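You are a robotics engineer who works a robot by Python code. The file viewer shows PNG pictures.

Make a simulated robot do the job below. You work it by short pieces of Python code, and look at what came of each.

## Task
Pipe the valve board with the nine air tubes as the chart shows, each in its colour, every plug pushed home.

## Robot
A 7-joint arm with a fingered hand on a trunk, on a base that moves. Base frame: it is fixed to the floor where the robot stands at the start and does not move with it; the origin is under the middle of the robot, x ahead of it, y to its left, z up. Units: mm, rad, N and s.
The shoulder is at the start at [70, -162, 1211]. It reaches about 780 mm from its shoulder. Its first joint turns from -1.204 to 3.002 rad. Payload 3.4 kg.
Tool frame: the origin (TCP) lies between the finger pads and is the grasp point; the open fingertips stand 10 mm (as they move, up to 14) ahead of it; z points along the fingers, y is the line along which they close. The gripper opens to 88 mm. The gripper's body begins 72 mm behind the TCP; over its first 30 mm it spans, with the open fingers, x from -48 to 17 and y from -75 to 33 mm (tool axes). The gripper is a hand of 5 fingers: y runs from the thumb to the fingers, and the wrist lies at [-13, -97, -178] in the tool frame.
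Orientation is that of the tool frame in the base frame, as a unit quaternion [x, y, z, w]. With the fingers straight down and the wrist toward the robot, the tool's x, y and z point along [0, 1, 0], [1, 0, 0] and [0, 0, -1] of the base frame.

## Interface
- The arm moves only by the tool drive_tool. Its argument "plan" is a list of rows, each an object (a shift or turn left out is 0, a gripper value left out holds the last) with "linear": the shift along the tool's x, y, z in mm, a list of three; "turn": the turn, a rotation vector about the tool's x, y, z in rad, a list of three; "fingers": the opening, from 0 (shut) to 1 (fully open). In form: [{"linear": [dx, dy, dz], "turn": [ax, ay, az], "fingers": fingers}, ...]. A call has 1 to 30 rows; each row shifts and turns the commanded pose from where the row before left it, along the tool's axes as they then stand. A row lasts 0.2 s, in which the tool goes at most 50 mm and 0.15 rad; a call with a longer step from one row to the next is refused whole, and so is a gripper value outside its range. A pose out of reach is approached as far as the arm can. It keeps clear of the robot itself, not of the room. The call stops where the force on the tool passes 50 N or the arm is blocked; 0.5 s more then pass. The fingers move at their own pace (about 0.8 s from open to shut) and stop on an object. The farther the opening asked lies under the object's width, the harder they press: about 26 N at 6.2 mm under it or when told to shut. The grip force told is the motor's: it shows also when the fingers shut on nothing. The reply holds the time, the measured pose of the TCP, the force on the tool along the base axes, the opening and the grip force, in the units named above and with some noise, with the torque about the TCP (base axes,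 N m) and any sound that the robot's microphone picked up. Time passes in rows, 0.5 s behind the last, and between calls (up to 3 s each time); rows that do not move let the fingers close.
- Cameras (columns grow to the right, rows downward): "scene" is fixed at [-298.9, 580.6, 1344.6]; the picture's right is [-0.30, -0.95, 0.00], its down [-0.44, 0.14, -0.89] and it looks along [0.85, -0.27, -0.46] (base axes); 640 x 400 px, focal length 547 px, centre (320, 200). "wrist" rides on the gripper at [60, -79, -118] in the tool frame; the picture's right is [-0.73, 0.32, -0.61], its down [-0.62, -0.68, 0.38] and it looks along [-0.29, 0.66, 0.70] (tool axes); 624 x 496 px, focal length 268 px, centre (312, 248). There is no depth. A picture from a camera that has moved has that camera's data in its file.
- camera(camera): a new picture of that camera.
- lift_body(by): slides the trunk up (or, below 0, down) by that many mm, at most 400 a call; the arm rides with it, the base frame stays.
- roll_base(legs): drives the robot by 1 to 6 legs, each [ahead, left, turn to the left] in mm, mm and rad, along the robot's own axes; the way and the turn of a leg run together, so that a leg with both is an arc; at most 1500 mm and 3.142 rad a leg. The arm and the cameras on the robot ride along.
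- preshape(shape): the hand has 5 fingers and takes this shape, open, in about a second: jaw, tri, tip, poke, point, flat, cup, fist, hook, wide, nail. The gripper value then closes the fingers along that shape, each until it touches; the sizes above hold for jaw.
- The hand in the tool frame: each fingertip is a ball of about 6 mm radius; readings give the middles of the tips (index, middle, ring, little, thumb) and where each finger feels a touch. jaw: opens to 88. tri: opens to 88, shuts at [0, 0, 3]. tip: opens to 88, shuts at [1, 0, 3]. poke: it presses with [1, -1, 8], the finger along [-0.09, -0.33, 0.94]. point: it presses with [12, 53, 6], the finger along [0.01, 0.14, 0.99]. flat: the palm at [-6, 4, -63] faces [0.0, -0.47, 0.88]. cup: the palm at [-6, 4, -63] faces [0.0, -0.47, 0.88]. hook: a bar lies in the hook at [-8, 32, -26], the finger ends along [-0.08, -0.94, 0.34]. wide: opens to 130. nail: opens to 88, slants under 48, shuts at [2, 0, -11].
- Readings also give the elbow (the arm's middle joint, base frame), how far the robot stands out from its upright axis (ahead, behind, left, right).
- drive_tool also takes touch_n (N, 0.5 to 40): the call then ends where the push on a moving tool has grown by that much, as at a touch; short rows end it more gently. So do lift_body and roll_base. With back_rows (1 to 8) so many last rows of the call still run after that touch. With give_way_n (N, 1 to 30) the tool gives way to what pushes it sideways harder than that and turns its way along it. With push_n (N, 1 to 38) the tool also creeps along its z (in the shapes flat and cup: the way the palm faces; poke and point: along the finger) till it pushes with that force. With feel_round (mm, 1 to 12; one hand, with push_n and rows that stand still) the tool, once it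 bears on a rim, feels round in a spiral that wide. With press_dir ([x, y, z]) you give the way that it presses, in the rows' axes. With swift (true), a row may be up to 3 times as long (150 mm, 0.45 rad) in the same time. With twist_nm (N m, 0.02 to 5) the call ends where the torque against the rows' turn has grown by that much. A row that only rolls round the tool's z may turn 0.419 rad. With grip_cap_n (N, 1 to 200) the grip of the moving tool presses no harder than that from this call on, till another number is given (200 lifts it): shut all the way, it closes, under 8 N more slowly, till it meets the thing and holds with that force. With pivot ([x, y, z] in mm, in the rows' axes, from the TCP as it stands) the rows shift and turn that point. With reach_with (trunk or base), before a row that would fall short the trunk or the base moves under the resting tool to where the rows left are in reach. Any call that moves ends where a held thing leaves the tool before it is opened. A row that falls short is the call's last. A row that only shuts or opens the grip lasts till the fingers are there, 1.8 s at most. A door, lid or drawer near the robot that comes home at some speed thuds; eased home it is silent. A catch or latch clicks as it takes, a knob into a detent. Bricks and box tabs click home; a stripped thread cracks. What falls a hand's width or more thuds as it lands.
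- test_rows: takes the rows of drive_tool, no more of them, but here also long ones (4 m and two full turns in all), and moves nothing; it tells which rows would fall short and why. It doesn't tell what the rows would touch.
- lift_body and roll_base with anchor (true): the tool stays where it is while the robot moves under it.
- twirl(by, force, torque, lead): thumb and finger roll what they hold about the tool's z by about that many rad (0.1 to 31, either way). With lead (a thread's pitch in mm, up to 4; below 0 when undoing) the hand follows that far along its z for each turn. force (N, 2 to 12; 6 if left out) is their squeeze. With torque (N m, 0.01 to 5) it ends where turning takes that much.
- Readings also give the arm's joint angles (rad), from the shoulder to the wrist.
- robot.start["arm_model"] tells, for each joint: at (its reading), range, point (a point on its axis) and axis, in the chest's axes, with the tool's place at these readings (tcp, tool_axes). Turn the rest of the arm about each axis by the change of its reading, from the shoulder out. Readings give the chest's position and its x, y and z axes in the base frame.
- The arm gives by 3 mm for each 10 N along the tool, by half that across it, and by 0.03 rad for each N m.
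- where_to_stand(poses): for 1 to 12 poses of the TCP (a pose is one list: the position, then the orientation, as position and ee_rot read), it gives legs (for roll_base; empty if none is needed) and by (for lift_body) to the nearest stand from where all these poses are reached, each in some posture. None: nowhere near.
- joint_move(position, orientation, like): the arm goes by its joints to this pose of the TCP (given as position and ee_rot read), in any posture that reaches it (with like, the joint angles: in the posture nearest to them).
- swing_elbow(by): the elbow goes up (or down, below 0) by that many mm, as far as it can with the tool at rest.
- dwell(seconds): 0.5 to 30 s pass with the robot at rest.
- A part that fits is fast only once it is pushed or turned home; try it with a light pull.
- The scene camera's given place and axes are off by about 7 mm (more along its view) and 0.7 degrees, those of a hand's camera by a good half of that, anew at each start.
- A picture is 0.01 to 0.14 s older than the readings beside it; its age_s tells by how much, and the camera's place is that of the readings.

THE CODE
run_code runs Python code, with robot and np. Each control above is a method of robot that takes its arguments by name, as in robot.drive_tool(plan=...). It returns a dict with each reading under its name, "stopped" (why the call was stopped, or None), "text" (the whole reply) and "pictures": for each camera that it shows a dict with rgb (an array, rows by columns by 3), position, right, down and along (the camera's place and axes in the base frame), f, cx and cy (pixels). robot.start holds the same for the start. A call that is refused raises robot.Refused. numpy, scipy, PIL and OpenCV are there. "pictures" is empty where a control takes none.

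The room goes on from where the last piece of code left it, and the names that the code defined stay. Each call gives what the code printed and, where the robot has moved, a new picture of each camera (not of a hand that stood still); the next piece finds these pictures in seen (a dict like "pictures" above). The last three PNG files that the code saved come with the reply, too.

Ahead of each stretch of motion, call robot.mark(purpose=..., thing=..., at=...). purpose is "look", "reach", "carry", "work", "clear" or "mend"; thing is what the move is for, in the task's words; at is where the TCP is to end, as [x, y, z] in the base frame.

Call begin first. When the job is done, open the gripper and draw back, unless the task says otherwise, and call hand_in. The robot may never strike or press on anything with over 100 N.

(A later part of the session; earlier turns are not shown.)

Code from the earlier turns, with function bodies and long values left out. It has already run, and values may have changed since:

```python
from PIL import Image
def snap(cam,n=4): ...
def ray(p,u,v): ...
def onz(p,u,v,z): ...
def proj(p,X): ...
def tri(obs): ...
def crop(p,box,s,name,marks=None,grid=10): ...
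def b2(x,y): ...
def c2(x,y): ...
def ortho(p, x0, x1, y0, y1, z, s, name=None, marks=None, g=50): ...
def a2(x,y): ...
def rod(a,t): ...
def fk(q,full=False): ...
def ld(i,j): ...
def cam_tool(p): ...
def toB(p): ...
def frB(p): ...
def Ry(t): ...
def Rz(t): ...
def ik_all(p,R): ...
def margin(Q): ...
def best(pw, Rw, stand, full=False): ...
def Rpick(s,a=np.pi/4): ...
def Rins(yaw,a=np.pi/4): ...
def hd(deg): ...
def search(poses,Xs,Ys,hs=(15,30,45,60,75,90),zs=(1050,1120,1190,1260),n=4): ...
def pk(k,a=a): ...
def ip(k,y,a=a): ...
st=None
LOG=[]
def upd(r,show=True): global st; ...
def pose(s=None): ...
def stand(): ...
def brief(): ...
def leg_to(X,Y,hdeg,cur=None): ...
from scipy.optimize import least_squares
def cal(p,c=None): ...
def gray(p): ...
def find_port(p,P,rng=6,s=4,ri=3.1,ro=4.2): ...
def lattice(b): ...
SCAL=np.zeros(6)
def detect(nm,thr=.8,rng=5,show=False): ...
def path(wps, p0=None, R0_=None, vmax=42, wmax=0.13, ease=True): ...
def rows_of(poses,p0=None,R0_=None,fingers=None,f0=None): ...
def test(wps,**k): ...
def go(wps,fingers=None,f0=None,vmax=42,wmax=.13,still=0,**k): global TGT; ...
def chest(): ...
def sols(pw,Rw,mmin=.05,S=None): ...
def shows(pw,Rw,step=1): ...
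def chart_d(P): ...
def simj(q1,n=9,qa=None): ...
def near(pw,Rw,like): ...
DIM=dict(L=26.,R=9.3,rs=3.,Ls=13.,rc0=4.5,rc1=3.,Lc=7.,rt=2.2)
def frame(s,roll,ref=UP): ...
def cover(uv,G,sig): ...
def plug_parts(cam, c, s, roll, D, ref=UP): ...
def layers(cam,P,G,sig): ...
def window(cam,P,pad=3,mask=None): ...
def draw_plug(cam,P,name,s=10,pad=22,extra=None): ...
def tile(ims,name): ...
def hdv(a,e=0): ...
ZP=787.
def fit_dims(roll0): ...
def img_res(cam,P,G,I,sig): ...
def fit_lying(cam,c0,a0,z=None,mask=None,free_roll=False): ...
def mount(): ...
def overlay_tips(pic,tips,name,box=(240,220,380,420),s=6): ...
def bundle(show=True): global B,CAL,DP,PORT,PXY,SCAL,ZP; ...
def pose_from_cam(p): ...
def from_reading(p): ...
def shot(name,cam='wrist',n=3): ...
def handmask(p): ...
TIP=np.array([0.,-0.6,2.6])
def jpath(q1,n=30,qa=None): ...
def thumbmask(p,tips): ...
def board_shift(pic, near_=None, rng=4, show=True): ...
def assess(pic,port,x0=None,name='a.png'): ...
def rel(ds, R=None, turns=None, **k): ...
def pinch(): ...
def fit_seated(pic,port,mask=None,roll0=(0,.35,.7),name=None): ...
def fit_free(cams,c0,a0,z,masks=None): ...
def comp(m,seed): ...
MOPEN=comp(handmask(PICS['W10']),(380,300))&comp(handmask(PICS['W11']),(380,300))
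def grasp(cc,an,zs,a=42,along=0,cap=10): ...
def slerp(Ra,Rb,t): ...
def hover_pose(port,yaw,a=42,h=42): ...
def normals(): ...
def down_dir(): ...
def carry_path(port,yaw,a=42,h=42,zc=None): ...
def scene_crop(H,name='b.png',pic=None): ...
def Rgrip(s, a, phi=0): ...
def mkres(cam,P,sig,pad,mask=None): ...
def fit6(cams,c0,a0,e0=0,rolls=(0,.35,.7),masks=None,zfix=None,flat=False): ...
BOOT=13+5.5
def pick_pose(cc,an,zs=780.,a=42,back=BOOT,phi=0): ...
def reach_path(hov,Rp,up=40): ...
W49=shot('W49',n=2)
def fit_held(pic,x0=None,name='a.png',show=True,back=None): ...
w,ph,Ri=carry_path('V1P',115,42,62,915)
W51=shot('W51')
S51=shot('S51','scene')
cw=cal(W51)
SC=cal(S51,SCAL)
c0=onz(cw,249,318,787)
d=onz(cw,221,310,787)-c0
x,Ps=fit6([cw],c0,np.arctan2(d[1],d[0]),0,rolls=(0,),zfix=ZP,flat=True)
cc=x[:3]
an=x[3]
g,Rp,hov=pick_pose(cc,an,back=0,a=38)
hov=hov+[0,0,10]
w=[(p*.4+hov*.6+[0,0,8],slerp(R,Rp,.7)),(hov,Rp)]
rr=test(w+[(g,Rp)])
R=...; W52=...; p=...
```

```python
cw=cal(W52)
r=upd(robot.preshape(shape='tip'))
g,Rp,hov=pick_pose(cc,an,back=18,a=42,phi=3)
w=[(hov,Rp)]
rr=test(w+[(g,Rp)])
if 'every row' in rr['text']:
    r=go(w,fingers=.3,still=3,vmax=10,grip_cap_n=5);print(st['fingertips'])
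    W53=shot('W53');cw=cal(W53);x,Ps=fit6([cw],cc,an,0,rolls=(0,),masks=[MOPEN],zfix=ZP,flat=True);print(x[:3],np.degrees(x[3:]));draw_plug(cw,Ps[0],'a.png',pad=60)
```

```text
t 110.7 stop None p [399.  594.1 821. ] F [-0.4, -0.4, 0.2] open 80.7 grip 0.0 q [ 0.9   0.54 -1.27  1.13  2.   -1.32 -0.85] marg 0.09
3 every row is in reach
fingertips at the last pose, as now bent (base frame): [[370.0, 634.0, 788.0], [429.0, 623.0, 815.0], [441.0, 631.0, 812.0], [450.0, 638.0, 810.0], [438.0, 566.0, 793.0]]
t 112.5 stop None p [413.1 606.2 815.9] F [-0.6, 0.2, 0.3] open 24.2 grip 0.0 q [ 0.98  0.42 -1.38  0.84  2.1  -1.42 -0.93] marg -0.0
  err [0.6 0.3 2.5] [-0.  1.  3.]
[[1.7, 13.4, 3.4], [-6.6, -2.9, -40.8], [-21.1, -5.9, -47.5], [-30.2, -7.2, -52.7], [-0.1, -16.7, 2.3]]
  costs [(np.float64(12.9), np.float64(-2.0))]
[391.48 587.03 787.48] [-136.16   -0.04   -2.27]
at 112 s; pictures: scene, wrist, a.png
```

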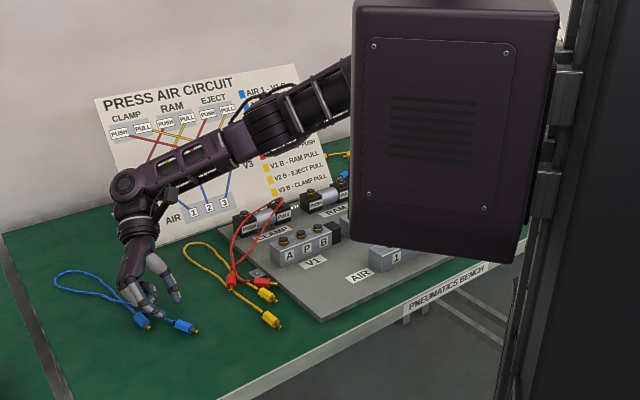

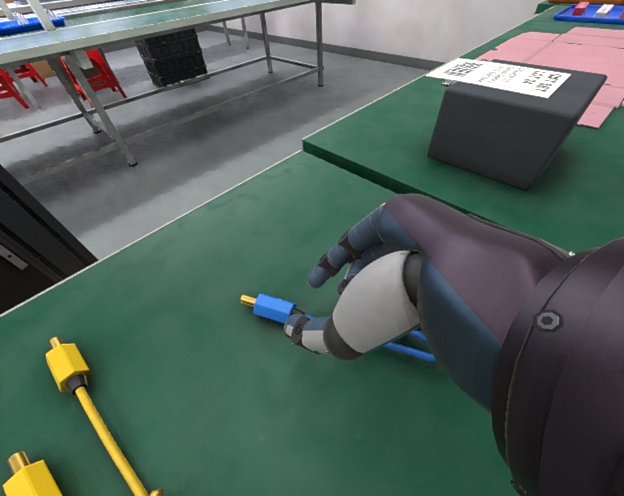

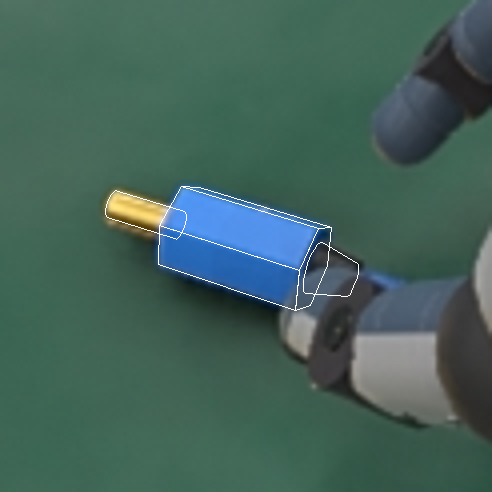

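```python
import inspect, time
print(x, pose())
print(st.get('text'))
```

```text
[391.48 587.03 787.48  -2.38  -0.    -0.04] (array([413.1, 606.2, 815.9]), array([[-0.55, -0.71, -0.45],
       [-0.5 ,  0.7 , -0.5 ],
       [ 0.67, -0.05, -0.74]]))
time: 112.5
position: [413.1, 606.2, 815.9]
ee_rot: [-0.35, 0.865, -0.16, -0.322]
force: [-0.6, 0.2, 0.3]
mean force: [-0.18, 0.02, -0.06]
torque: [0.02, -0.02, 0.02]
opening: 24.2
grip_force: 0.0
shape: tip
fingertips: [[1.7, 13.4, 3.4], [-6.6, -2.9, -40.8], [-21.1, -5.9, -47.5], [-30.2, -7.2, -52.7], [-0.1, -16.7, 2.3]]
joint angles: [0.984, 0.421, -1.384, 0.845, 2.105, -1.415, -0.929]
elbow: [506.1, 404.6, 1057.1]
joints allow a turn about the tool's z of: [2.443, 0.0]
trunk travel left (down, up): [-699.0, 241.0]
robot x, y, heading: [109.0, 286.7, 0.974]
stands out: [590.0, 261.0, 261.0, 330.0]
chest position: [110.2, 288.9, 1213.8]
chest axes: [[0.5634, 0.8262, -0.001], [-0.8262, 0.5634, 0.0014], [0.0017, 0.0, 1.0]]
at 112 s; pictures: none, as the robot has not moved
```

```python
g,Rp,hov=pick_pose(x[:3],x[3],back=18,a=42,phi=3)
print(g, test([(g+[0,0,2.5],Rp)],20,.1))
robot.mark(purpose='reach',thing='blue tube plug',at=g.tolist())
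r=go([(g+[0,0,2.5],Rp)],vmax=14,wmax=.1)
r=upd(robot.drive_tool(plan=[{'linear':[0,0,0]}]*2,push_n=3,press_dir=down_dir()))
W=shot('W60')
print(pinch(), st['fingertips'])
normals()
crop(cal(W),(200,150,460,400),3,'a.png')
```

```text
Traceback (most recent call last):
  File "code83", line 3, in <module>
    print(g, test([(g+[0,0,2.5],Rp)],20,.1))
             ~~~~^^^^^^^^^^^^^^^^^^^^^^^^^^
TypeError: test() takes 1 positional argument but 3 were given
at 112 s; pictures: none, as the robot has not moved
```

```python
g,Rp,hov=pick_pose(x[:3],x[3],back=18,a=42,phi=3)
print(g);test([(g+[0,0,2.5],Rp)],vmax=14)
robot.mark(purpose='reach',thing='blue tube plug',at=g.tolist())
r=go([(g+[0,0,2.5],Rp)],vmax=14,wmax=.1)
r=upd(robot.drive_tool(plan=[{'linear':[0,0,0]}]*2,push_n=3,press_dir=down_dir()))
W=shot('W60')
print(pinch(), g+Rp@TIP, st['fingertips'])
normals()
xx,Ps=fit6([cal(W)],x[:3],x[3],rolls=(0,),masks=[thumbmask(W,np.array(st['fingertips']))],zfix=787,flat=True)
print(xx[:3],np.degrees(xx[3]));d=pinch()-xx[:3];s=hdv(xx[3]);print('pinch along',d@s,'lat',d@pose()[1][:,1])
draw_plug(cal(W),Ps[0],'a.png',pad=60)
```

```text
[405.23 601.2  789.2 ]
3 every row is in reach
fingertips at the last pose, as now bent (base frame): [[393.0, 608.0, 789.0], [430.0, 622.0, 817.0], [443.0, 630.0, 813.0], [451.0, 636.0, 811.0], [416.0, 587.0, 791.0]]
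t 113.6 stop None p [408.5 602.4 795.6] F [2.1, -1.2, 12.6] open 25.8 grip 0.0 q [ 1.    0.43 -1.54  0.85  2.23 -1.3  -0.99] marg 0.11
  err [3.3 1.2 3.9] [ 20. -11.  -2.]
t 114.1 stop None p [408.3 601.3 795.7] F [1.5, -1.8, 7.6] open 26.2 grip 0.1 q [ 1.    0.44 -1.54  0.86  2.23 -1.3  -0.98] marg 0.11
[407.08 599.37 793.48] [404.46 599.49 787.3 ] [[0.4, 18.7, 3.3], [-7.8, -3.4, -40.4], [-21.8, -6.7, -45.7], [-30.2, -7.0, -52.2], [0.0, -19.6, 3.0]]
   others [None, None, [-41.7, 15.3, -34.5]]
  costs [(np.float64(11.8), np.float64(-3.0))]
[391.2  587.11 787.08] -136.26520538598007
pinch along -19.949140895693787 lat -2.347204619177977
at 114 s; pictures: scene, wrist, a.png
```

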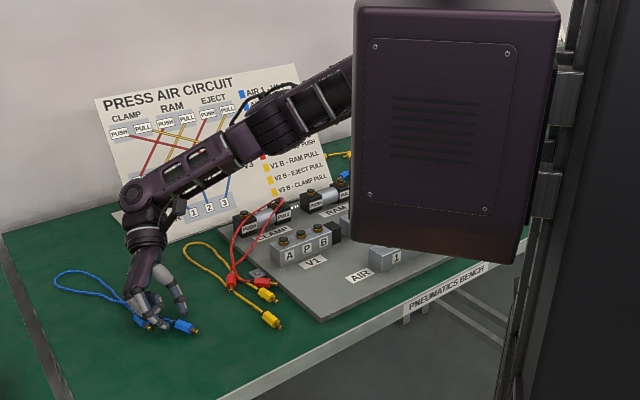

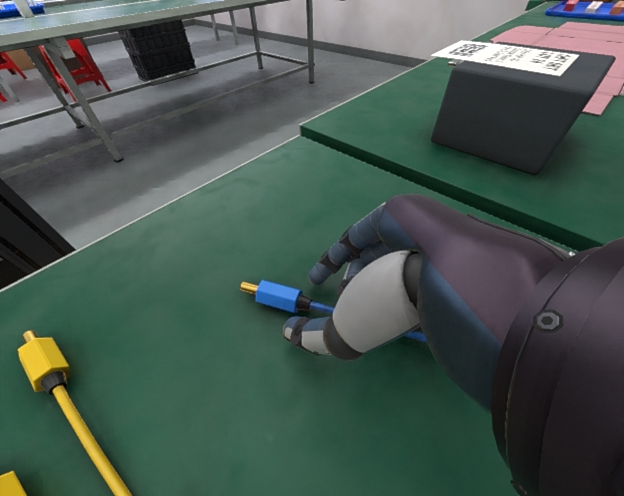

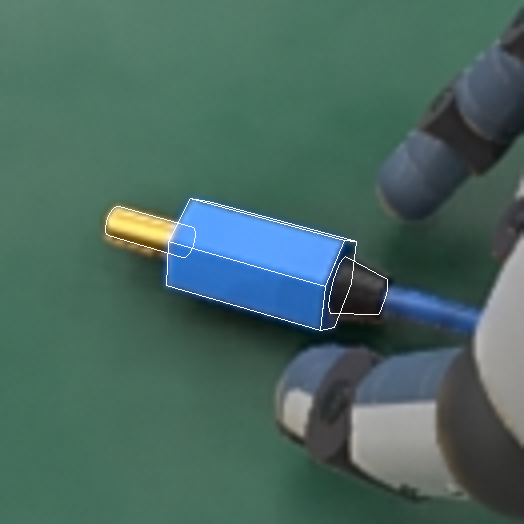

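```python
x=xx
g,Rp,hov=pick_pose(x[:3],x[3],back=18,a=32,phi=3)
test([(g+[0,0,2.5],Rp)],vmax=14,wmax=.08)
robot.mark(purpose='reach',thing='blue tube plug',at=g.tolist())
r=go([(g+[0,0,3.0],Rp)],vmax=14,wmax=.08,touch_n=4)
W=shot('W61')
print(pinch(), g+Rp@TIP, st['fingertips'])
normals()
xx,Ps=fit6([cal(W)],x[:3],x[3],rolls=(0,),masks=[thumbmask(W,np.array(st['fingertips']))],zfix=787,flat=True)
print(xx[:3],np.degrees(xx[3]));d=pinch()-xx[:3];s=hdv(xx[3]);print('pinch along',d@s,'lat',d@pose()[1][:,1])
draw_plug(cal(W),Ps[0],'a.png',pad=60)
```

```text
3 every row is in reach
fingertips at the last pose, as now bent (base frame): [[388.0, 612.0, 787.0], [424.0, 619.0, 820.0], [436.0, 626.0, 819.0], [444.0, 633.0, 819.0], [415.0, 584.0, 790.0]]
t 115.0 stop None p [402.  600.7 791.9] F [-0.2, 0.8, 1.1] open 26.2 grip 0.0 q [ 1.01  0.52 -1.56  1.09  2.12 -1.13 -0.92] marg 0.28
  err [-2.7 -0.3 -0.6] [-20.  10.   8.]
[401.06 598.95 789.41] [404.21 599.55 787.3 ] [[0.4, 18.7, 3.3], [-7.8, -3.4, -40.4], [-21.8, -6.7, -45.7], [-31.7, -6.2, -51.4], [0.0, -19.6, 3.0]]
  no touch
  costs [(np.float64(11.3), np.float64(-2.0))]
[389.85 587.79 787.15] -135.80289568973424
pinch along -15.818666121280668 lat 0.03725855924557044
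at 115 s; pictures: scene, wrist, a.png
```

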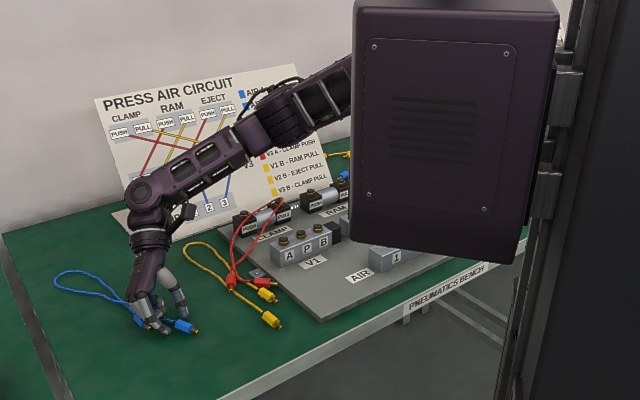

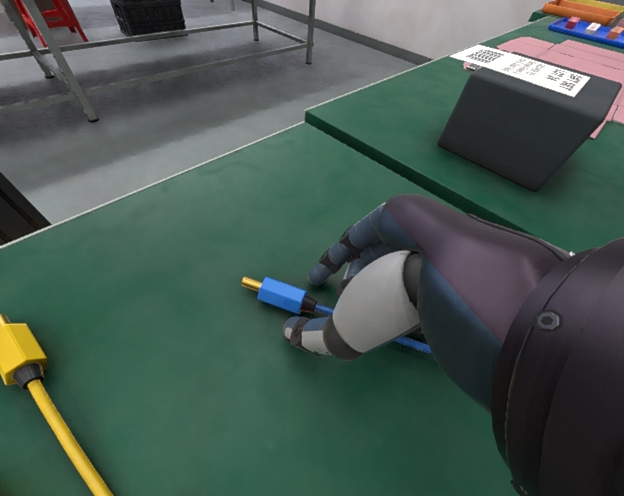

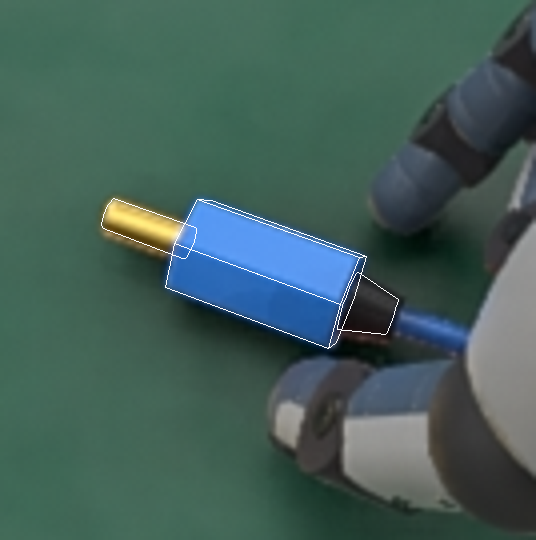

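```python
x=xx;s=hdv(x[3]);p,R=pose()
robot.mark(purpose='reach',thing='blue tube plug',at=(p-s*2.3-[0,0,2]).tolist())
r=upd(robot.drive_tool(plan=[{'linear':(R.T@(-s*2.3-np.array([0,0,1.]))).tolist()}]+[{'linear':[0,0,0]}]*3,push_n=2,press_dir=down_dir()))
print(pinch());normals()
r=upd(robot.drive_tool(plan=[{'linear':[0,0,0],'fingers':0}]+[{'linear':[0,0,0]}]*3,push_n=2,press_dir=down_dir(),grip_cap_n=5))
print(pinch(),st['fingertips']);normals()
W=shot('W62')
xx,Ps=fit6([cal(W)],x[:3],x[3],rolls=(0,),masks=[thumbmask(W,np.array(st['fingertips']))],zfix=787)
print(xx[:3],np.degrees(xx[3:]));d=pinch()-xx[:3];s=hdv(xx[3]);print('pinch along',d@s,'lat',d@pose()[1][:,1])
draw_plug(cal(W),Ps[0],'a.png',pad=60)
```

```text
t 116.3 stop None p [404.5 601.9 791.5] F [1.1, -1.7, 2.8] open 25.0 grip 0.1 q [ 1.01  0.51 -1.55  1.06  2.13 -1.15 -0.93] marg 0.27
[403.65 600.4  788.36]
   index centre [-0.7 19.   4.1] z 786.6 touch-centre (tool) [-3.6  0.7  5.3] elev -87.0
t 118.5 stop None p [404.4 602.3 791.7] F [-0.2, 1.5, 2.8] open 0.1 grip 4.9 q [ 1.01  0.51 -1.55  1.06  2.13 -1.15 -0.93] marg 0.27
[405.85 597.87 788.56] [[0.8, 3.1, 4.2], [-7.5, -2.0, -46.8], [-20.9, -5.1, -53.5], [-30.1, -5.3, -58.2], [-1.1, -11.1, 3.7]]
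   index centre [0.8 3.1 4.2] z 788.5 touch-centre (tool) [ 0.8 -3.   0.6] elev 2.0
   thumb centre [ -1.1 -11.1   3.7] z 788.7 touch-centre (tool) [1.3 4.3 2. ] elev -14.0
  costs [(np.float64(10.6), np.float64(48.0))]
[390.01 583.17 787.27] [-126.4    16.9    47.98]
pinch along -21.225801537937155 lat -0.5603132972329045
at 119 s; pictures: scene, wrist, a.png
```

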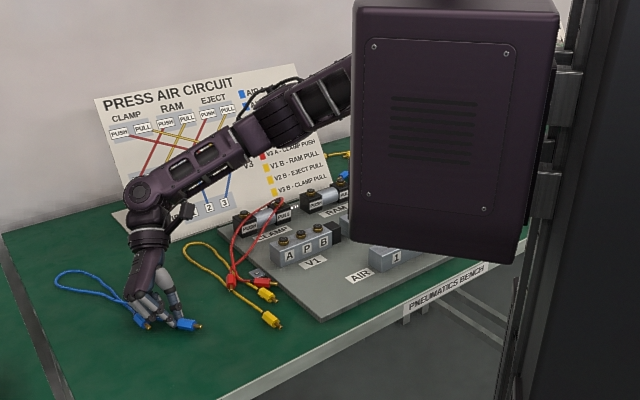

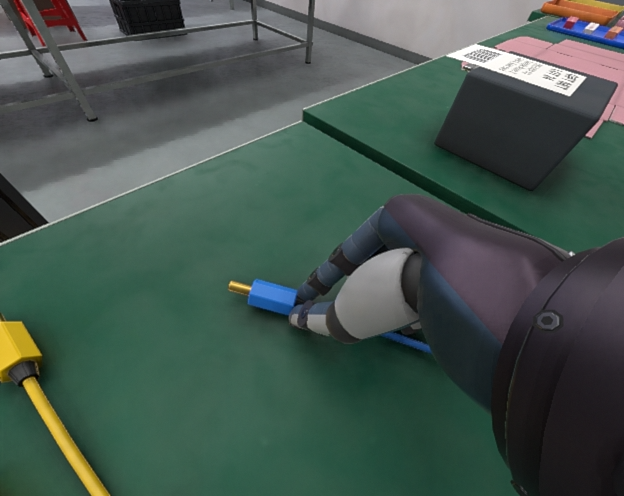

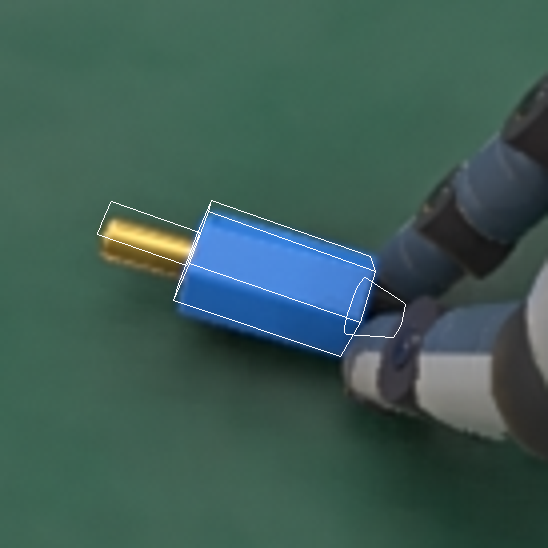

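```python
p,R=pose()
robot.mark(purpose='carry',thing='blue tube plug to V1 P',at=(p+[0,0,40]).tolist())
r=rel([[0,0,5],[0,0,13],[0,0,22],[0,0,32],[0,0,42]])
normals()
W=shot('W63')
def fit_held2(pic,name='a.png',back=18.5,a0=None):
    mt=dict(mount());mt['rgb']=pic['rgb'];tips=np.array(pic['reply']['fingertips']);mid=(tips[0]+tips[4])/2
    tm=thumbmask(pic,tips);Y=np.array([0,1.,0])
    def sv(x): return np.array([np.cos(x[3])*np.cos(x[4]),np.sin(x[4]),np.sin(x[3])*np.cos(x[4])])
    return mt,tm,mid
crop(W,(200,230,380,380),5,'a.png')
```

```text
t 119.9 stop None p [404.8 600.4 830.9] F [0.2, -0.2, 0.2] open 0.1 grip 3.0 q [ 1.07  0.58 -1.54  1.22  2.1  -1.15 -0.81] marg 0.26
  moved [ 0.4 -1.9 39.2] asked [ 0  0 42] None [2.1, 1.2, 2.9] [-1.0, -11.8, 4.1]
   index centre [2.1 1.2 2.9] z 829.5 touch-centre (tool) [-0.7 -2.6  2.1] elev -35.0
   thumb centre [ -1.  -11.8   4.1] z 827.6 touch-centre (tool) [-0.1  3.4  2.2] elev -31.0
at 120 s; pictures: scene, wrist, a.png
```

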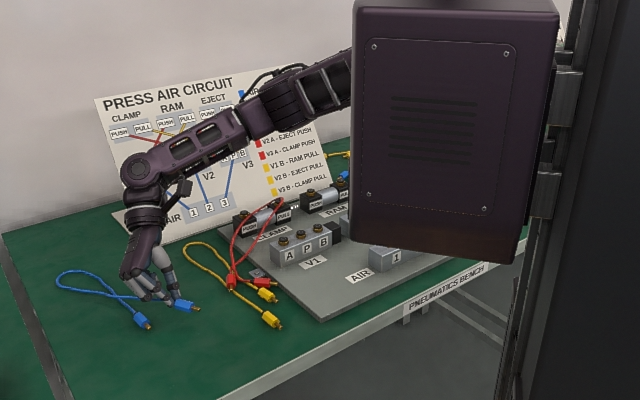

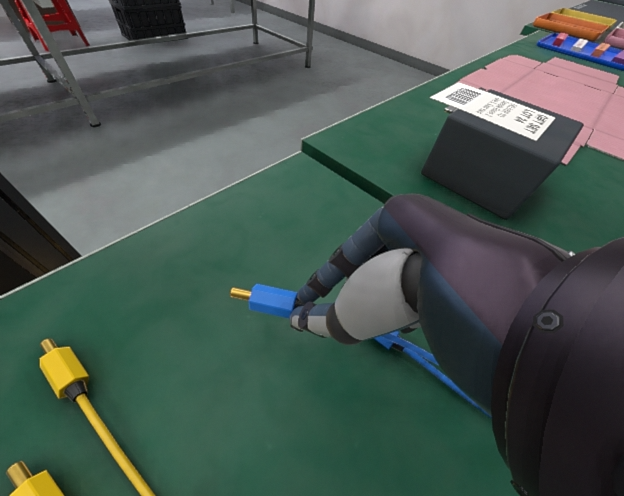

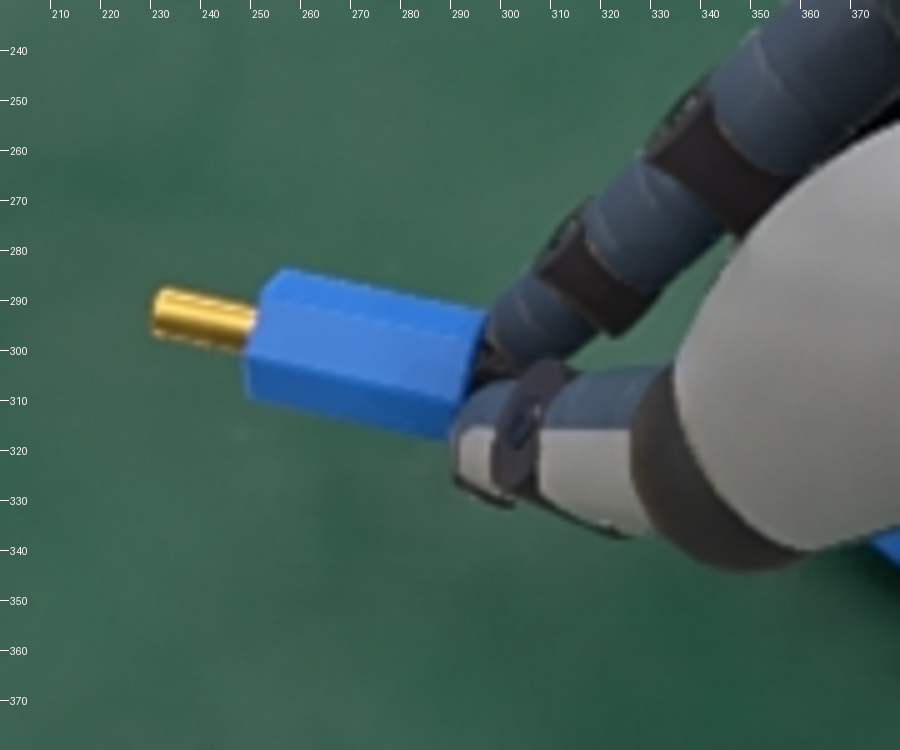

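```python
S=shot('S63','scene',6);SC=cal(S,SCAL);p,R=pose()
tm=thumbmask(W,np.array(st['fingertips']))
best_=[]
for e0 in (-.3,-.15,0,.15):
    s0=hdv(x[3],e0);c0=pinch()+s0*18-[0,0,2]
    xx,Ps=fit6([cal(W),SC],c0,x[3],e0,rolls=(0,.5),masks=[tm,None])
    d=pinch()-xx[:3];s=hdv(xx[3],xx[4]);u=np.cross(s,R[:,1])
    print(xx[:3],np.degrees(xx[3:]),'along',(d@s).round(1),'lat',(d@R[:,1]).round(1),'up',(d@u).round(1),u)
    best_.append((xx,Ps))
ims=[draw_plug(cal(W),b[1][0],None,pad=40) for b in best_[:3]]+[draw_plug(SC,b[1][1],None,pad=20) for b in best_[:3]]
im=Image.new('RGB',(1500,1000))
for i,m in enumerate(ims): im.paste(m.resize((500,500)),((i%3)*500,(i//3)*500))
im.save('a.png')
```

```text
costs [(np.float64(9.7), np.float64(-20.0)), (np.float64(9.7), np.float64(40.0))]
[393.12 581.36 823.99] [-128.04   -1.6   -20.49] along -19.2 lat -0.2 up -3.9 [ 0.07 -0.02 -0.99]
  costs [(np.float64(9.7), np.float64(-21.0)), (np.float64(9.7), np.float64(40.0))]
[393.11 581.36 824.01] [-128.1    -1.52  -20.53] along -19.2 lat -0.2 up -3.9 [ 0.07 -0.02 -0.99]
  costs [(np.float64(9.6), np.float64(-21.0)), (np.float64(9.7), np.float64(40.0))]
[393.1  581.36 824.01] [-128.22   -1.49  -20.54] along -19.2 lat -0.2 up -3.9 [ 0.07 -0.02 -0.99]
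  costs [(np.float64(14.6), np.float64(-11.0)), (np.float64(14.5), np.float64(48.0))]
[392.66 581.75 824.46] [-131.86    0.72   48.22] along -19.2 lat -0.8 up -4.2 [ 0.04 -0.05 -1.  ]
at 120 s; pictures: a.png
```

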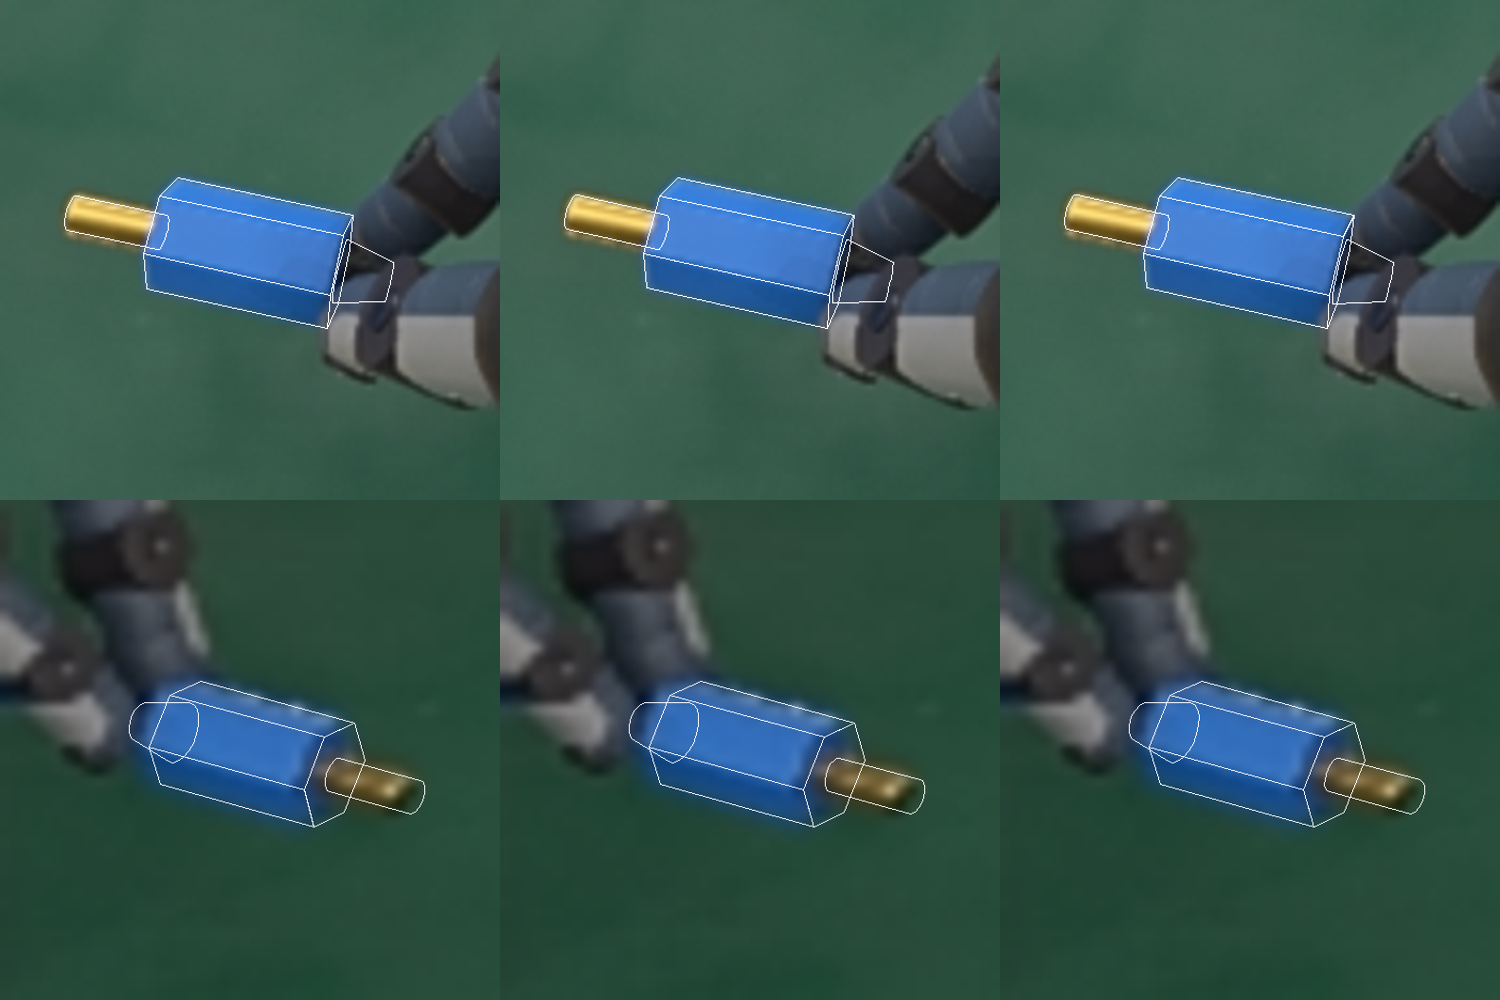

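```python
for i,L in enumerate(LOG):
    if 'fingertips' not in L: continue
    f=np.array(L['fingertips']);p_,R_=pose(L)
    if L.get('shape')=='nail' or (L.get('touch') and L['grip_force']>1):
        t=L.get('touch')
        tt=[None if (not t or t[k] is None) else (np.array(t[k])-f[k]).round(1).tolist() for k in (0,4)]
        print(i,L['time'],L.get('shape'),'z',round(p_[2],1),'open',L['opening'],'g',L['grip_force'],'I',f[0].tolist(),'T',f[4].tolist(),tt, 'M' ,f[1].tolist() if L.get('shape')=='nail' else '')
```

```text
6 15.1 tip z 789.9 open 14.8 g 3.9 I [0.4, 12.9, 3.3] T [2.3, -13.5, 2.2] [[-2.1, -1.6, 3.6], [-4.5, 3.3, 3.1]] M 
7 16.8 tip z 848.4 open 8.0 g 25.7 I [0.9, 9.0, 3.1] T [-0.4, -9.3, 2.3] [[-1.1, -1.8, 1.7], [-0.9, 3.2, 0.3]] M 
11 23.3 tip z 790.4 open 10.5 g 4.7 I [1.2, 8.6, 2.5] T [0.0, -14.0, 2.3] [[0.2, -3.4, -0.1], [-1.2, 2.1, 2.3]] M 
12 24.8 tip z 810.0 open 10.4 g 4.8 I [0.6, 9.1, 2.9] T [0.0, -14.0, 2.3] [[0.5, -3.7, -0.7], [-0.5, 3.7, 2.1]] M 
13 25.9 tip z 809.9 open 11.0 g 4.4 I [0.6, 9.1, 2.9] T [0.0, -14.3, 2.4] [[0.2, -4.6, -0.5], [-1.0, 4.6, 2.1]] M 
14 30.0 tip z 883.3 open 12.4 g 4.5 I [0.6, 9.1, 2.9] T [1.0, -14.4, 2.4] [[0.7, -4.0, -1.1], [-0.6, 5.0, 0.2]] M 
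15 32.2 tip z 868.3 open 11.1 g 4.9 I [0.6, 9.1, 2.9] T [1.0, -14.4, 2.4] [[0.1, -4.5, -0.7], [-0.9, 5.4, 0.9]] M 
16 34.2 tip z 862.5 open 11.0 g 5.5 I [0.7, 9.6, 3.8] T [0.2, -11.9, 2.1] [[1.1, -2.8, -0.8], [-0.4, 3.9, 1.1]] M 
17 35.5 tip z 861.2 open 9.0 g 10.1 I [0.7, 9.6, 3.8] T [-0.8, -12.5, 2.2] [[0.4, -4.1, -1.1], [-0.3, 4.6, 0.7]] M 
18 37.0 tip z 857.7 open 10.1 g 10.3 I [0.6, 7.9, 3.7] T [-1.1, -13.4, 0.7] [[0.4, -3.1, -0.2], [0.0, 4.7, 0.8]] M 
19 38.4 tip z 849.9 open 10.8 g 9.7 I [0.7, 5.6, 2.9] T [-0.2, -12.7, 2.3] [[0.3, -1.8, -1.1], [0.2, 2.8, -1.1]] M 
21 43.7 tip z 861.8 open 4.5 g 20.3 I [0.5, 7.7, 4.4] T [-0.9, -12.1, 2.0] [[0.3, -2.8, 0.0], [1.1, 2.9, 0.2]] M 
22 45.2 tip z 857.8 open 4.4 g 19.6 I [1.7, 6.8, 4.5] T [-4.5, -11.7, 1.9] [[-0.4, -1.0, -0.3], [0.6, 2.9, 0.6]] M 
23 46.2 tip z 855.3 open 4.2 g 24.3 I [0.6, 6.2, 3.0] T [-6.9, -11.9, 1.4] [[0.9, -2.1, -0.4], [1.6, 2.6, 0.6]] M 
24 47.7 tip z 861.3 open 4.2 g 16.0 I [0.5, 7.7, 4.5] T [-2.5, -13.5, 2.0] [[0.4, -2.5, -0.9], [0.6, 4.5, -0.6]] M 
28 58.8 tip z 801.7 open 12.6 g 9.4 I [1.5, 11.8, 3.7] T [0.9, -9.9, 2.7] [[-1.9, -3.0, 0.5], [-2.6, 4.4, 1.7]] M 
29 60.0 tip z 826.0 open 11.5 g 9.7 I [1.5, 11.8, 3.7] T [0.0, -9.8, 1.7] [[-1.3, -2.9, 1.2], [-0.8, 3.7, 2.8]] M 
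35 72.6 tip z 803.6 open 10.1 g 3.2 I [0.7, 11.8, 4.1] T [-0.2, -11.9, 3.3] [[-0.3, -4.1, -0.2], [-0.4, 4.1, 1.2]] M 
36 77.9 tip z 883.6 open 10.4 g 2.7 I [1.1, 12.2, 2.7] T [1.8, -12.6, 3.0] [[-1.3, -4.7, 0.4], [-1.2, 4.6, 1.3]] M 
37 81.7 tip z 868.4 open 10.0 g 3.0 I [1.1, 12.2, 2.7] T [1.8, -12.6, 3.0] [[-1.3, -5.4, 2.5], [-1.1, 5.8, 1.4]] M 
41 92.5 tip z 803.8 open 11.4 g 10.3 I [0.8, 9.4, 2.9] T [0.1, -11.6, 2.1] [[-0.9, -4.0, 0.4], [-0.9, 3.6, 0.1]] M 
42 93.4 tip z 824.5 open 10.4 g 4.9 I [0.8, 9.4, 2.9] T [0.2, -12.5, 2.6] [[-1.2, -4.1, 1.1], [-1.1, 4.4, 0.6]] M 
47 100.2 tip z 789.8 open 7.0 g 7.9 I [1.3, 7.2, 2.8] T [1.3, -9.6, 2.2] [[0.1, -4.2, 1.6], [-0.8, 3.1, 2.9]] M 
48 101.7 tip z 814.8 open 2.5 g 3.9 I [1.3, 7.0, 4.4] T [-0.1, -8.9, 2.0] [[-0.2, -4.9, -0.5], [-0.4, 4.0, 1.3]] M 
49 102.3 tip z 814.6 open 2.4 g 4.7 I [1.6, 7.1, 4.1] T [-0.8, -9.6, 2.8] [[-1.0, -3.9, -0.6], [1.1, 5.0, 1.1]] M 
50 104.3 tip z 814.6 open 2.2 g 5.4 I [1.6, 7.1, 4.1] T [-0.8, -9.6, 2.8] [[-1.3, -4.5, 0.3], [1.0, 4.7, 1.3]] M 
52 107.1 nail z 890.4 open 78.5 g 0.0 I [-0.5, 45.7, 2.9] T [-0.2, -46.5, 1.6] [None, None] M [-7.1, -3.6, -38.9]
53 109.8 nail z 821.0 open 26.3 g 0.0 I [1.9, 19.2, -9.4] T [1.2, -20.7, -10.9] [None, None] M [-7.7, -4.3, -39.3]
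60 118.5 tip z 791.7 open 0.1 g 4.9 I [0.8, 3.1, 4.2] T [-1.1, -11.1, 3.7] [[0.8, -3.0, 0.6], [1.3, 4.3, 2.0]] M 
61 119.9 tip z 830.9 open 0.1 g 3.0 I [2.1, 1.2, 2.9] T [-1.0, -11.8, 4.1] [[-0.7, -2.6, 2.1], [-0.1, 3.4, 2.2]] M
at 120 s; pictures: none, as the robot has not moved
```

```python
p,R=pose()
robot.mark(purpose='mend',thing='blue tube plug',at=(p-[0,0,37]).tolist())
r=rel([[0,0,-12],[0,0,-26],[0,0,-34],[0,0,-37]])
normals()
r=upd(robot.preshape(shape='nail'))
W=shot('W64');print(st['fingertips'],st.get('touch'))
xx,Ps=fit6([cal(W)],[393,581.4,787],np.radians(-128),rolls=(0,),masks=[thumbmask(W,np.array(st['fingertips']))],zfix=787,flat=True)
print(xx[:3],np.degrees(xx[3:]))
draw_plug(cal(W),Ps[0],'a.png',pad=60)
```

```text
t 121.0 stop None p [403.5 601.3 795.8] F [1.2, 0.4, -0.5] open 0.1 grip 3.1 q [ 1.    0.52 -1.52  1.1   2.09 -1.14 -0.9 ] marg 0.27
  moved [ -1.3   0.9 -35.1] asked [  0   0 -37] None [2.1, 1.2, 2.9] [-1.0, -11.8, 4.1]
   index centre [2.1 1.2 2.9] z 794.4 touch-centre (tool) [-2.2 -2.4  1.9] elev -45.0
   thumb centre [ -1.  -11.8   4.1] z 792.5 touch-centre (tool) [0.3 3.8 1.7] elev -21.0
t 121.9 stop None p [403.6 601.3 796. ] F [-0.5, -0.1, -0.3] open 79.7 grip 0.1 q [ 1.    0.52 -1.52  1.1   2.09 -1.14 -0.89] marg 0.27
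[[-0.2, 43.0, 3.6], [-6.9, -3.2, -39.5], [-20.8, -4.9, -47.9], [-30.8, -5.2, -54.3], [0.3, -48.8, 1.3]] None
  costs [(np.float64(12.1), np.float64(-49.0))]
[391.09 583.62 787.14] [-130.74   -0.79  -48.62]
at 122 s; pictures: scene, wrist, a.png
```

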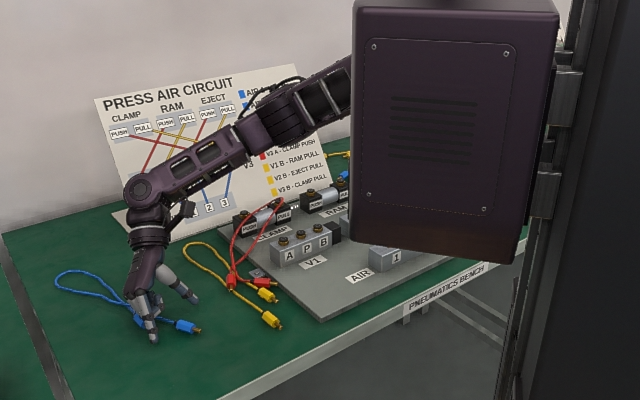

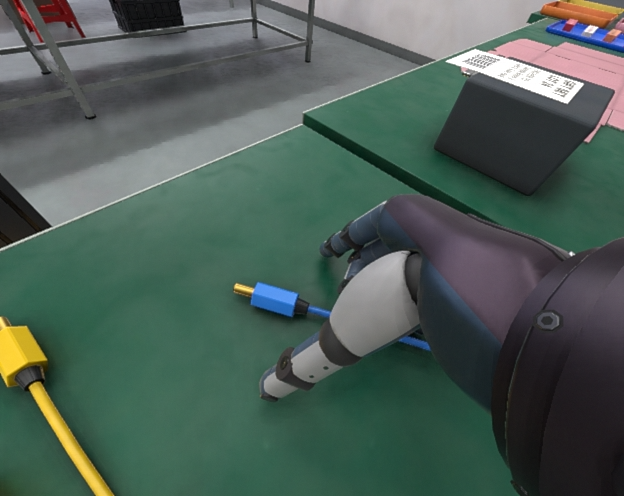

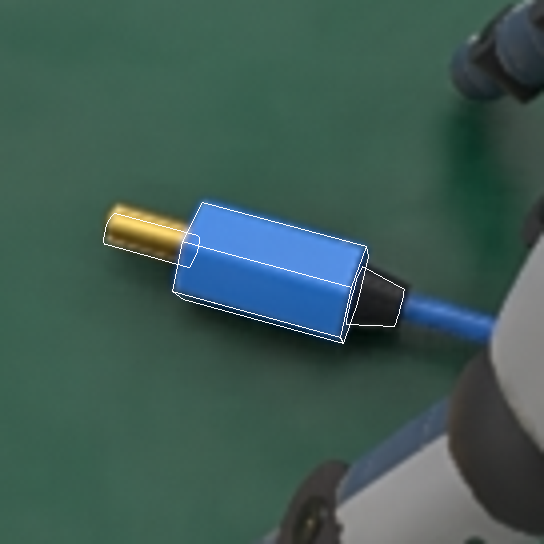

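```python
def fit3(pics,c0,an0,z=787.,roll=0.,name='a.png',cams=None,masks=None):
    cams=cams or [cal(p_) for p_ in pics]
    if masks is None: masks=[thumbmask(p_,np.array(p_['reply']['fingertips'])) for p_ in pics]
    mk=lambda cam,x:plug_parts(cam,np.array([x[0],x[1],z]),hdv(x[2]),roll,DIM)
    x=np.array([c0[0],c0[1],an0],float)
    for sig,pad in((2.5,8),(1.5,5),(.7,2.5)):
        fs=[mkres(cam,mk(cam,x),sig,pad,masks[i]) for i,cam in enumerate(cams)]
        o=least_squares(lambda x:np.concatenate([g_(mk(cam,x)) for cam,g_ in zip(cams,fs)]),x,loss='soft_l1',f_scale=6,x_scale=[1,1,.05],max_nfev=12,ftol=1e-4);x=o.x
    print('lying',x[:2].round(1),'heading',np.degrees(x[2]).round(1),'cost',round(o.cost/len(o.fun),1))
    if name: draw_plug(cams[0],mk(cams[0],x),name,pad=60)
    return np.array([x[0],x[1],z]),x[2]
cc,an=fit3([W],xx[:3],xx[3])
NT=np.array([1.5,-0.7,-10.3])
def nail_pose(cc,an,a=20,back=2,phi=0,zs=780.,h=7.):
    s=hdv(an);Rp=Rgrip(s,np.radians(a),np.radians(phi));return np.array([cc[0],cc[1],zs+h])-s*back-Rp@NT,Rp
g,Rp=nail_pose(cc,an,20,2,0)
p,R=pose();print(p,g)
test([(g+[0,0,15],Rp),(g+[0,0,4],Rp)],vmax=10,wmax=.06)
```

```text
lying [390.3 584.1] heading -131.5 cost 10.0
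[403.6 601.3 796. ] [389.71 584.48 776.81]
7 every row is in reach
fingertips at the last pose, as now bent (base frame): [[356.0, 614.0, 777.0], [406.0, 598.0, 815.0], [418.0, 608.0, 818.0], [426.0, 617.0, 820.0], [427.0, 551.0, 779.0]]
at 122 s; pictures: scene, wrist, a.png
```

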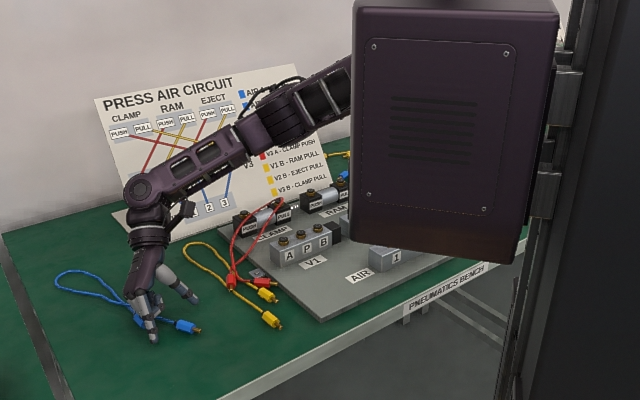

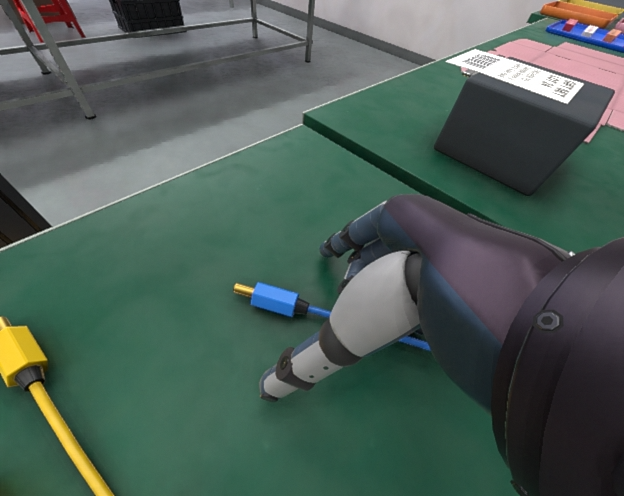

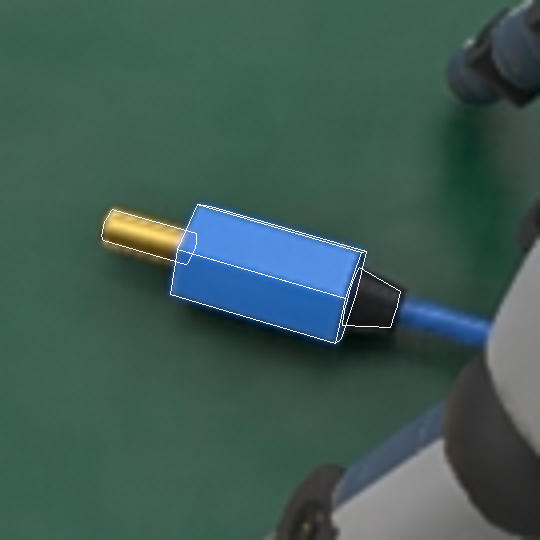

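```python
robot.mark(purpose='reach',thing='blue tube plug',at=g.tolist())
r=go([(g+[0,0,19],Rp),(g+[0,0,5],Rp)],fingers=.31,vmax=9,wmax=.06)
W=shot('W65');print(st['fingertips'],st.get('touch'),pinch())
cc,an=fit3([W],cc,an)
p,R=pose();d=pinch()-cc;s=hdv(an);print('along',d@s,'lat',d@R[:,1],'up',d[2]);f=np.array(st['fingertips']);print(p+R@f[0],p+R@f[4])
```

```text
t 123.9 stop None p [391.2 582.8 781.8] F [-0.1, -0.4, -0.4] open 28.5 grip 0.0 q [ 0.97  0.65 -1.57  1.39  1.95 -0.9  -0.94] marg 0.51
  err [ 1.5 -1.7 -0. ] [2. 3. 4.]
[[1.6, 20.3, -10.9], [-6.7, -3.7, -39.4], [-21.3, -6.2, -46.1], [-31.2, -7.4, -51.7], [0.8, -20.8, -11.5]] None [393.2  584.64 792.73]
lying [390.1 583.6] heading -130.3 cost 11.7
along -2.8209451033581505 lat -1.6269190032898988 up 5.733467116701604
[377.46 597.85 792.66] [408.95 571.43 792.81]
at 124 s; pictures: scene, wrist, a.png
```

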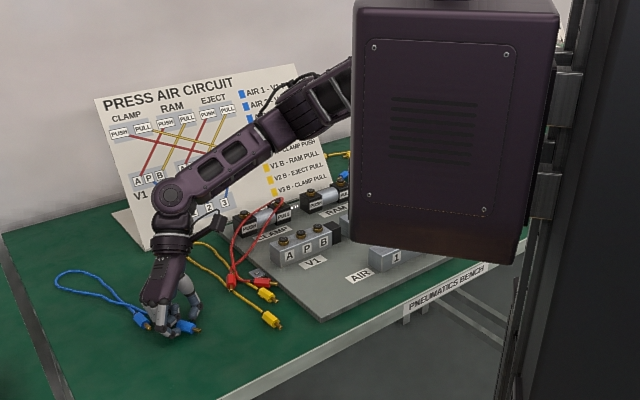

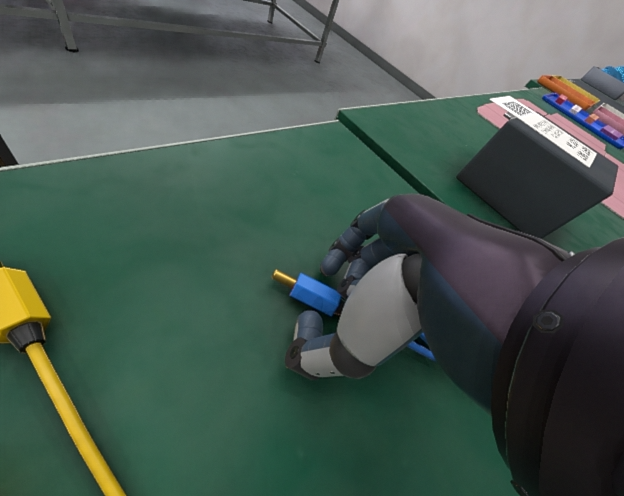

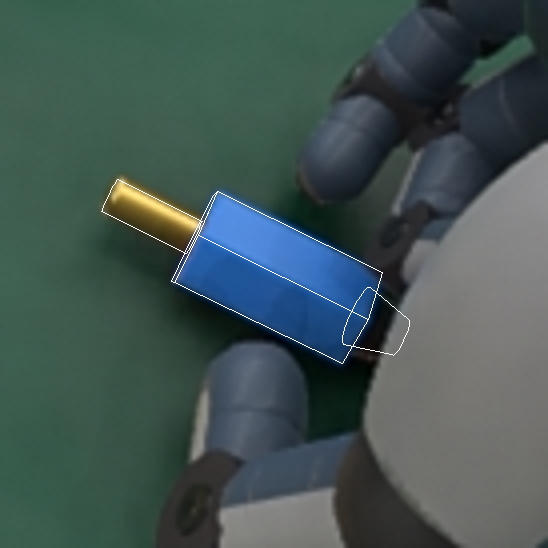

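```python
p,R=pose()
r=upd(robot.drive_tool(plan=[{'linear':(R.T@(R[:,1]*1.3-np.array([0,0,3.]))).tolist()}]+[{'linear':[0,0,0]}]*4,push_n=3,press_dir=down_dir()))
print(pinch());normals();print(st.get('touch'))
r=upd(robot.drive_tool(plan=[{'linear':[0,0,0],'fingers':0}]+[{'linear':[0,0,0]}]*2,push_n=3,press_dir=down_dir(),grip_cap_n=5))
print(pinch(),st['fingertips']);normals()
W=shot('W66');S=shot('S66','scene',5)
def held(W,S,c0,a0,e0=0,rolls=(0,.35,.7),name='a.png'):
    tm=thumbmask(W,np.array(W['reply']['fingertips']));cams=[cal(W)]+([cal(S,SCAL)] if S is not None else [])
    xx,Ps=fit6(cams,c0,a0,e0,rolls=rolls,masks=[tm,None])
    p,R=pose(W['reply']);f=np.array(W['reply']['fingertips']);s=hdv(xx[3],xx[4]);d=p+R@(f[0]+f[4])/2-xx[:3];u=np.cross(R[:,1],s);st_=R.T@s
    print('c',xx[:3].round(1),'ang',np.degrees(xx[3:]).round(1),'pinch: along',(d@s).round(1),'lat',(d@R[:,1]).round(1),'toward palm',(d@u).round(1),'| a',np.degrees(np.arctan2(st_[2],st_[0])).round(1),'side',np.degrees(np.arcsin(st_[1])).round(1))
    if name: tile([draw_plug(c_,P_,None,pad=60 if i==0 else 24).resize((560,560)) for i,(c_,P_) in enumerate(zip(cams,Ps))],name)
    return xx
xx=held(W,None,cc,an)
```

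```text
t 125.1 stop None p [388.7 584.3 776.5] F [1.0, 0.0, 1.8] open 28.3 grip 0.1 q [ 0.96  0.64 -1.57  1.38  1.95 -0.9  -0.95] marg 0.51
[390.7  586.14 787.43]
   others [[-6.6, 3.4, -20.9], None, None]
[None, [-6.6, 3.4, -20.9], None, None, None]
t 127.8 stop None p [389.8 584.  775.1] F [0.5, 0.0, 3.3] open 11.9 grip 5.1 q [ 0.96  0.64 -1.57  1.37  1.95 -0.9  -0.95] marg 0.51
[392.53 583.45 786.35] [[3.0, 9.5, -10.7], [-7.4, -0.8, -48.0], [-20.8, -4.2, -54.2], [-30.5, -5.0, -57.9], [2.1, -14.3, -11.4]]
   index centre [  3.    9.5 -10.7] z 786.2 touch-centre (tool) [-0.2 -3.6 -1.4] elev 19.0
   thumb centre [  2.1 -14.3 -11.4] z 786.5 touch-centre (tool) [-0.3  4.7  2.7] elev -29.0
  costs [(np.float64(12.0), np.float64(-3.0)), (np.float64(11.9), np.float64(-3.0)), (np.float64(11.7), np.float64(52.0))]
c [388.9 583.1 786.2] ang [-128.6    1.6   52. ] pinch: along -2.6 lat -2.5 toward palm 0.2 | a 18.5 side -2.9
at 128 s; pictures: scene, wrist, a.png
```

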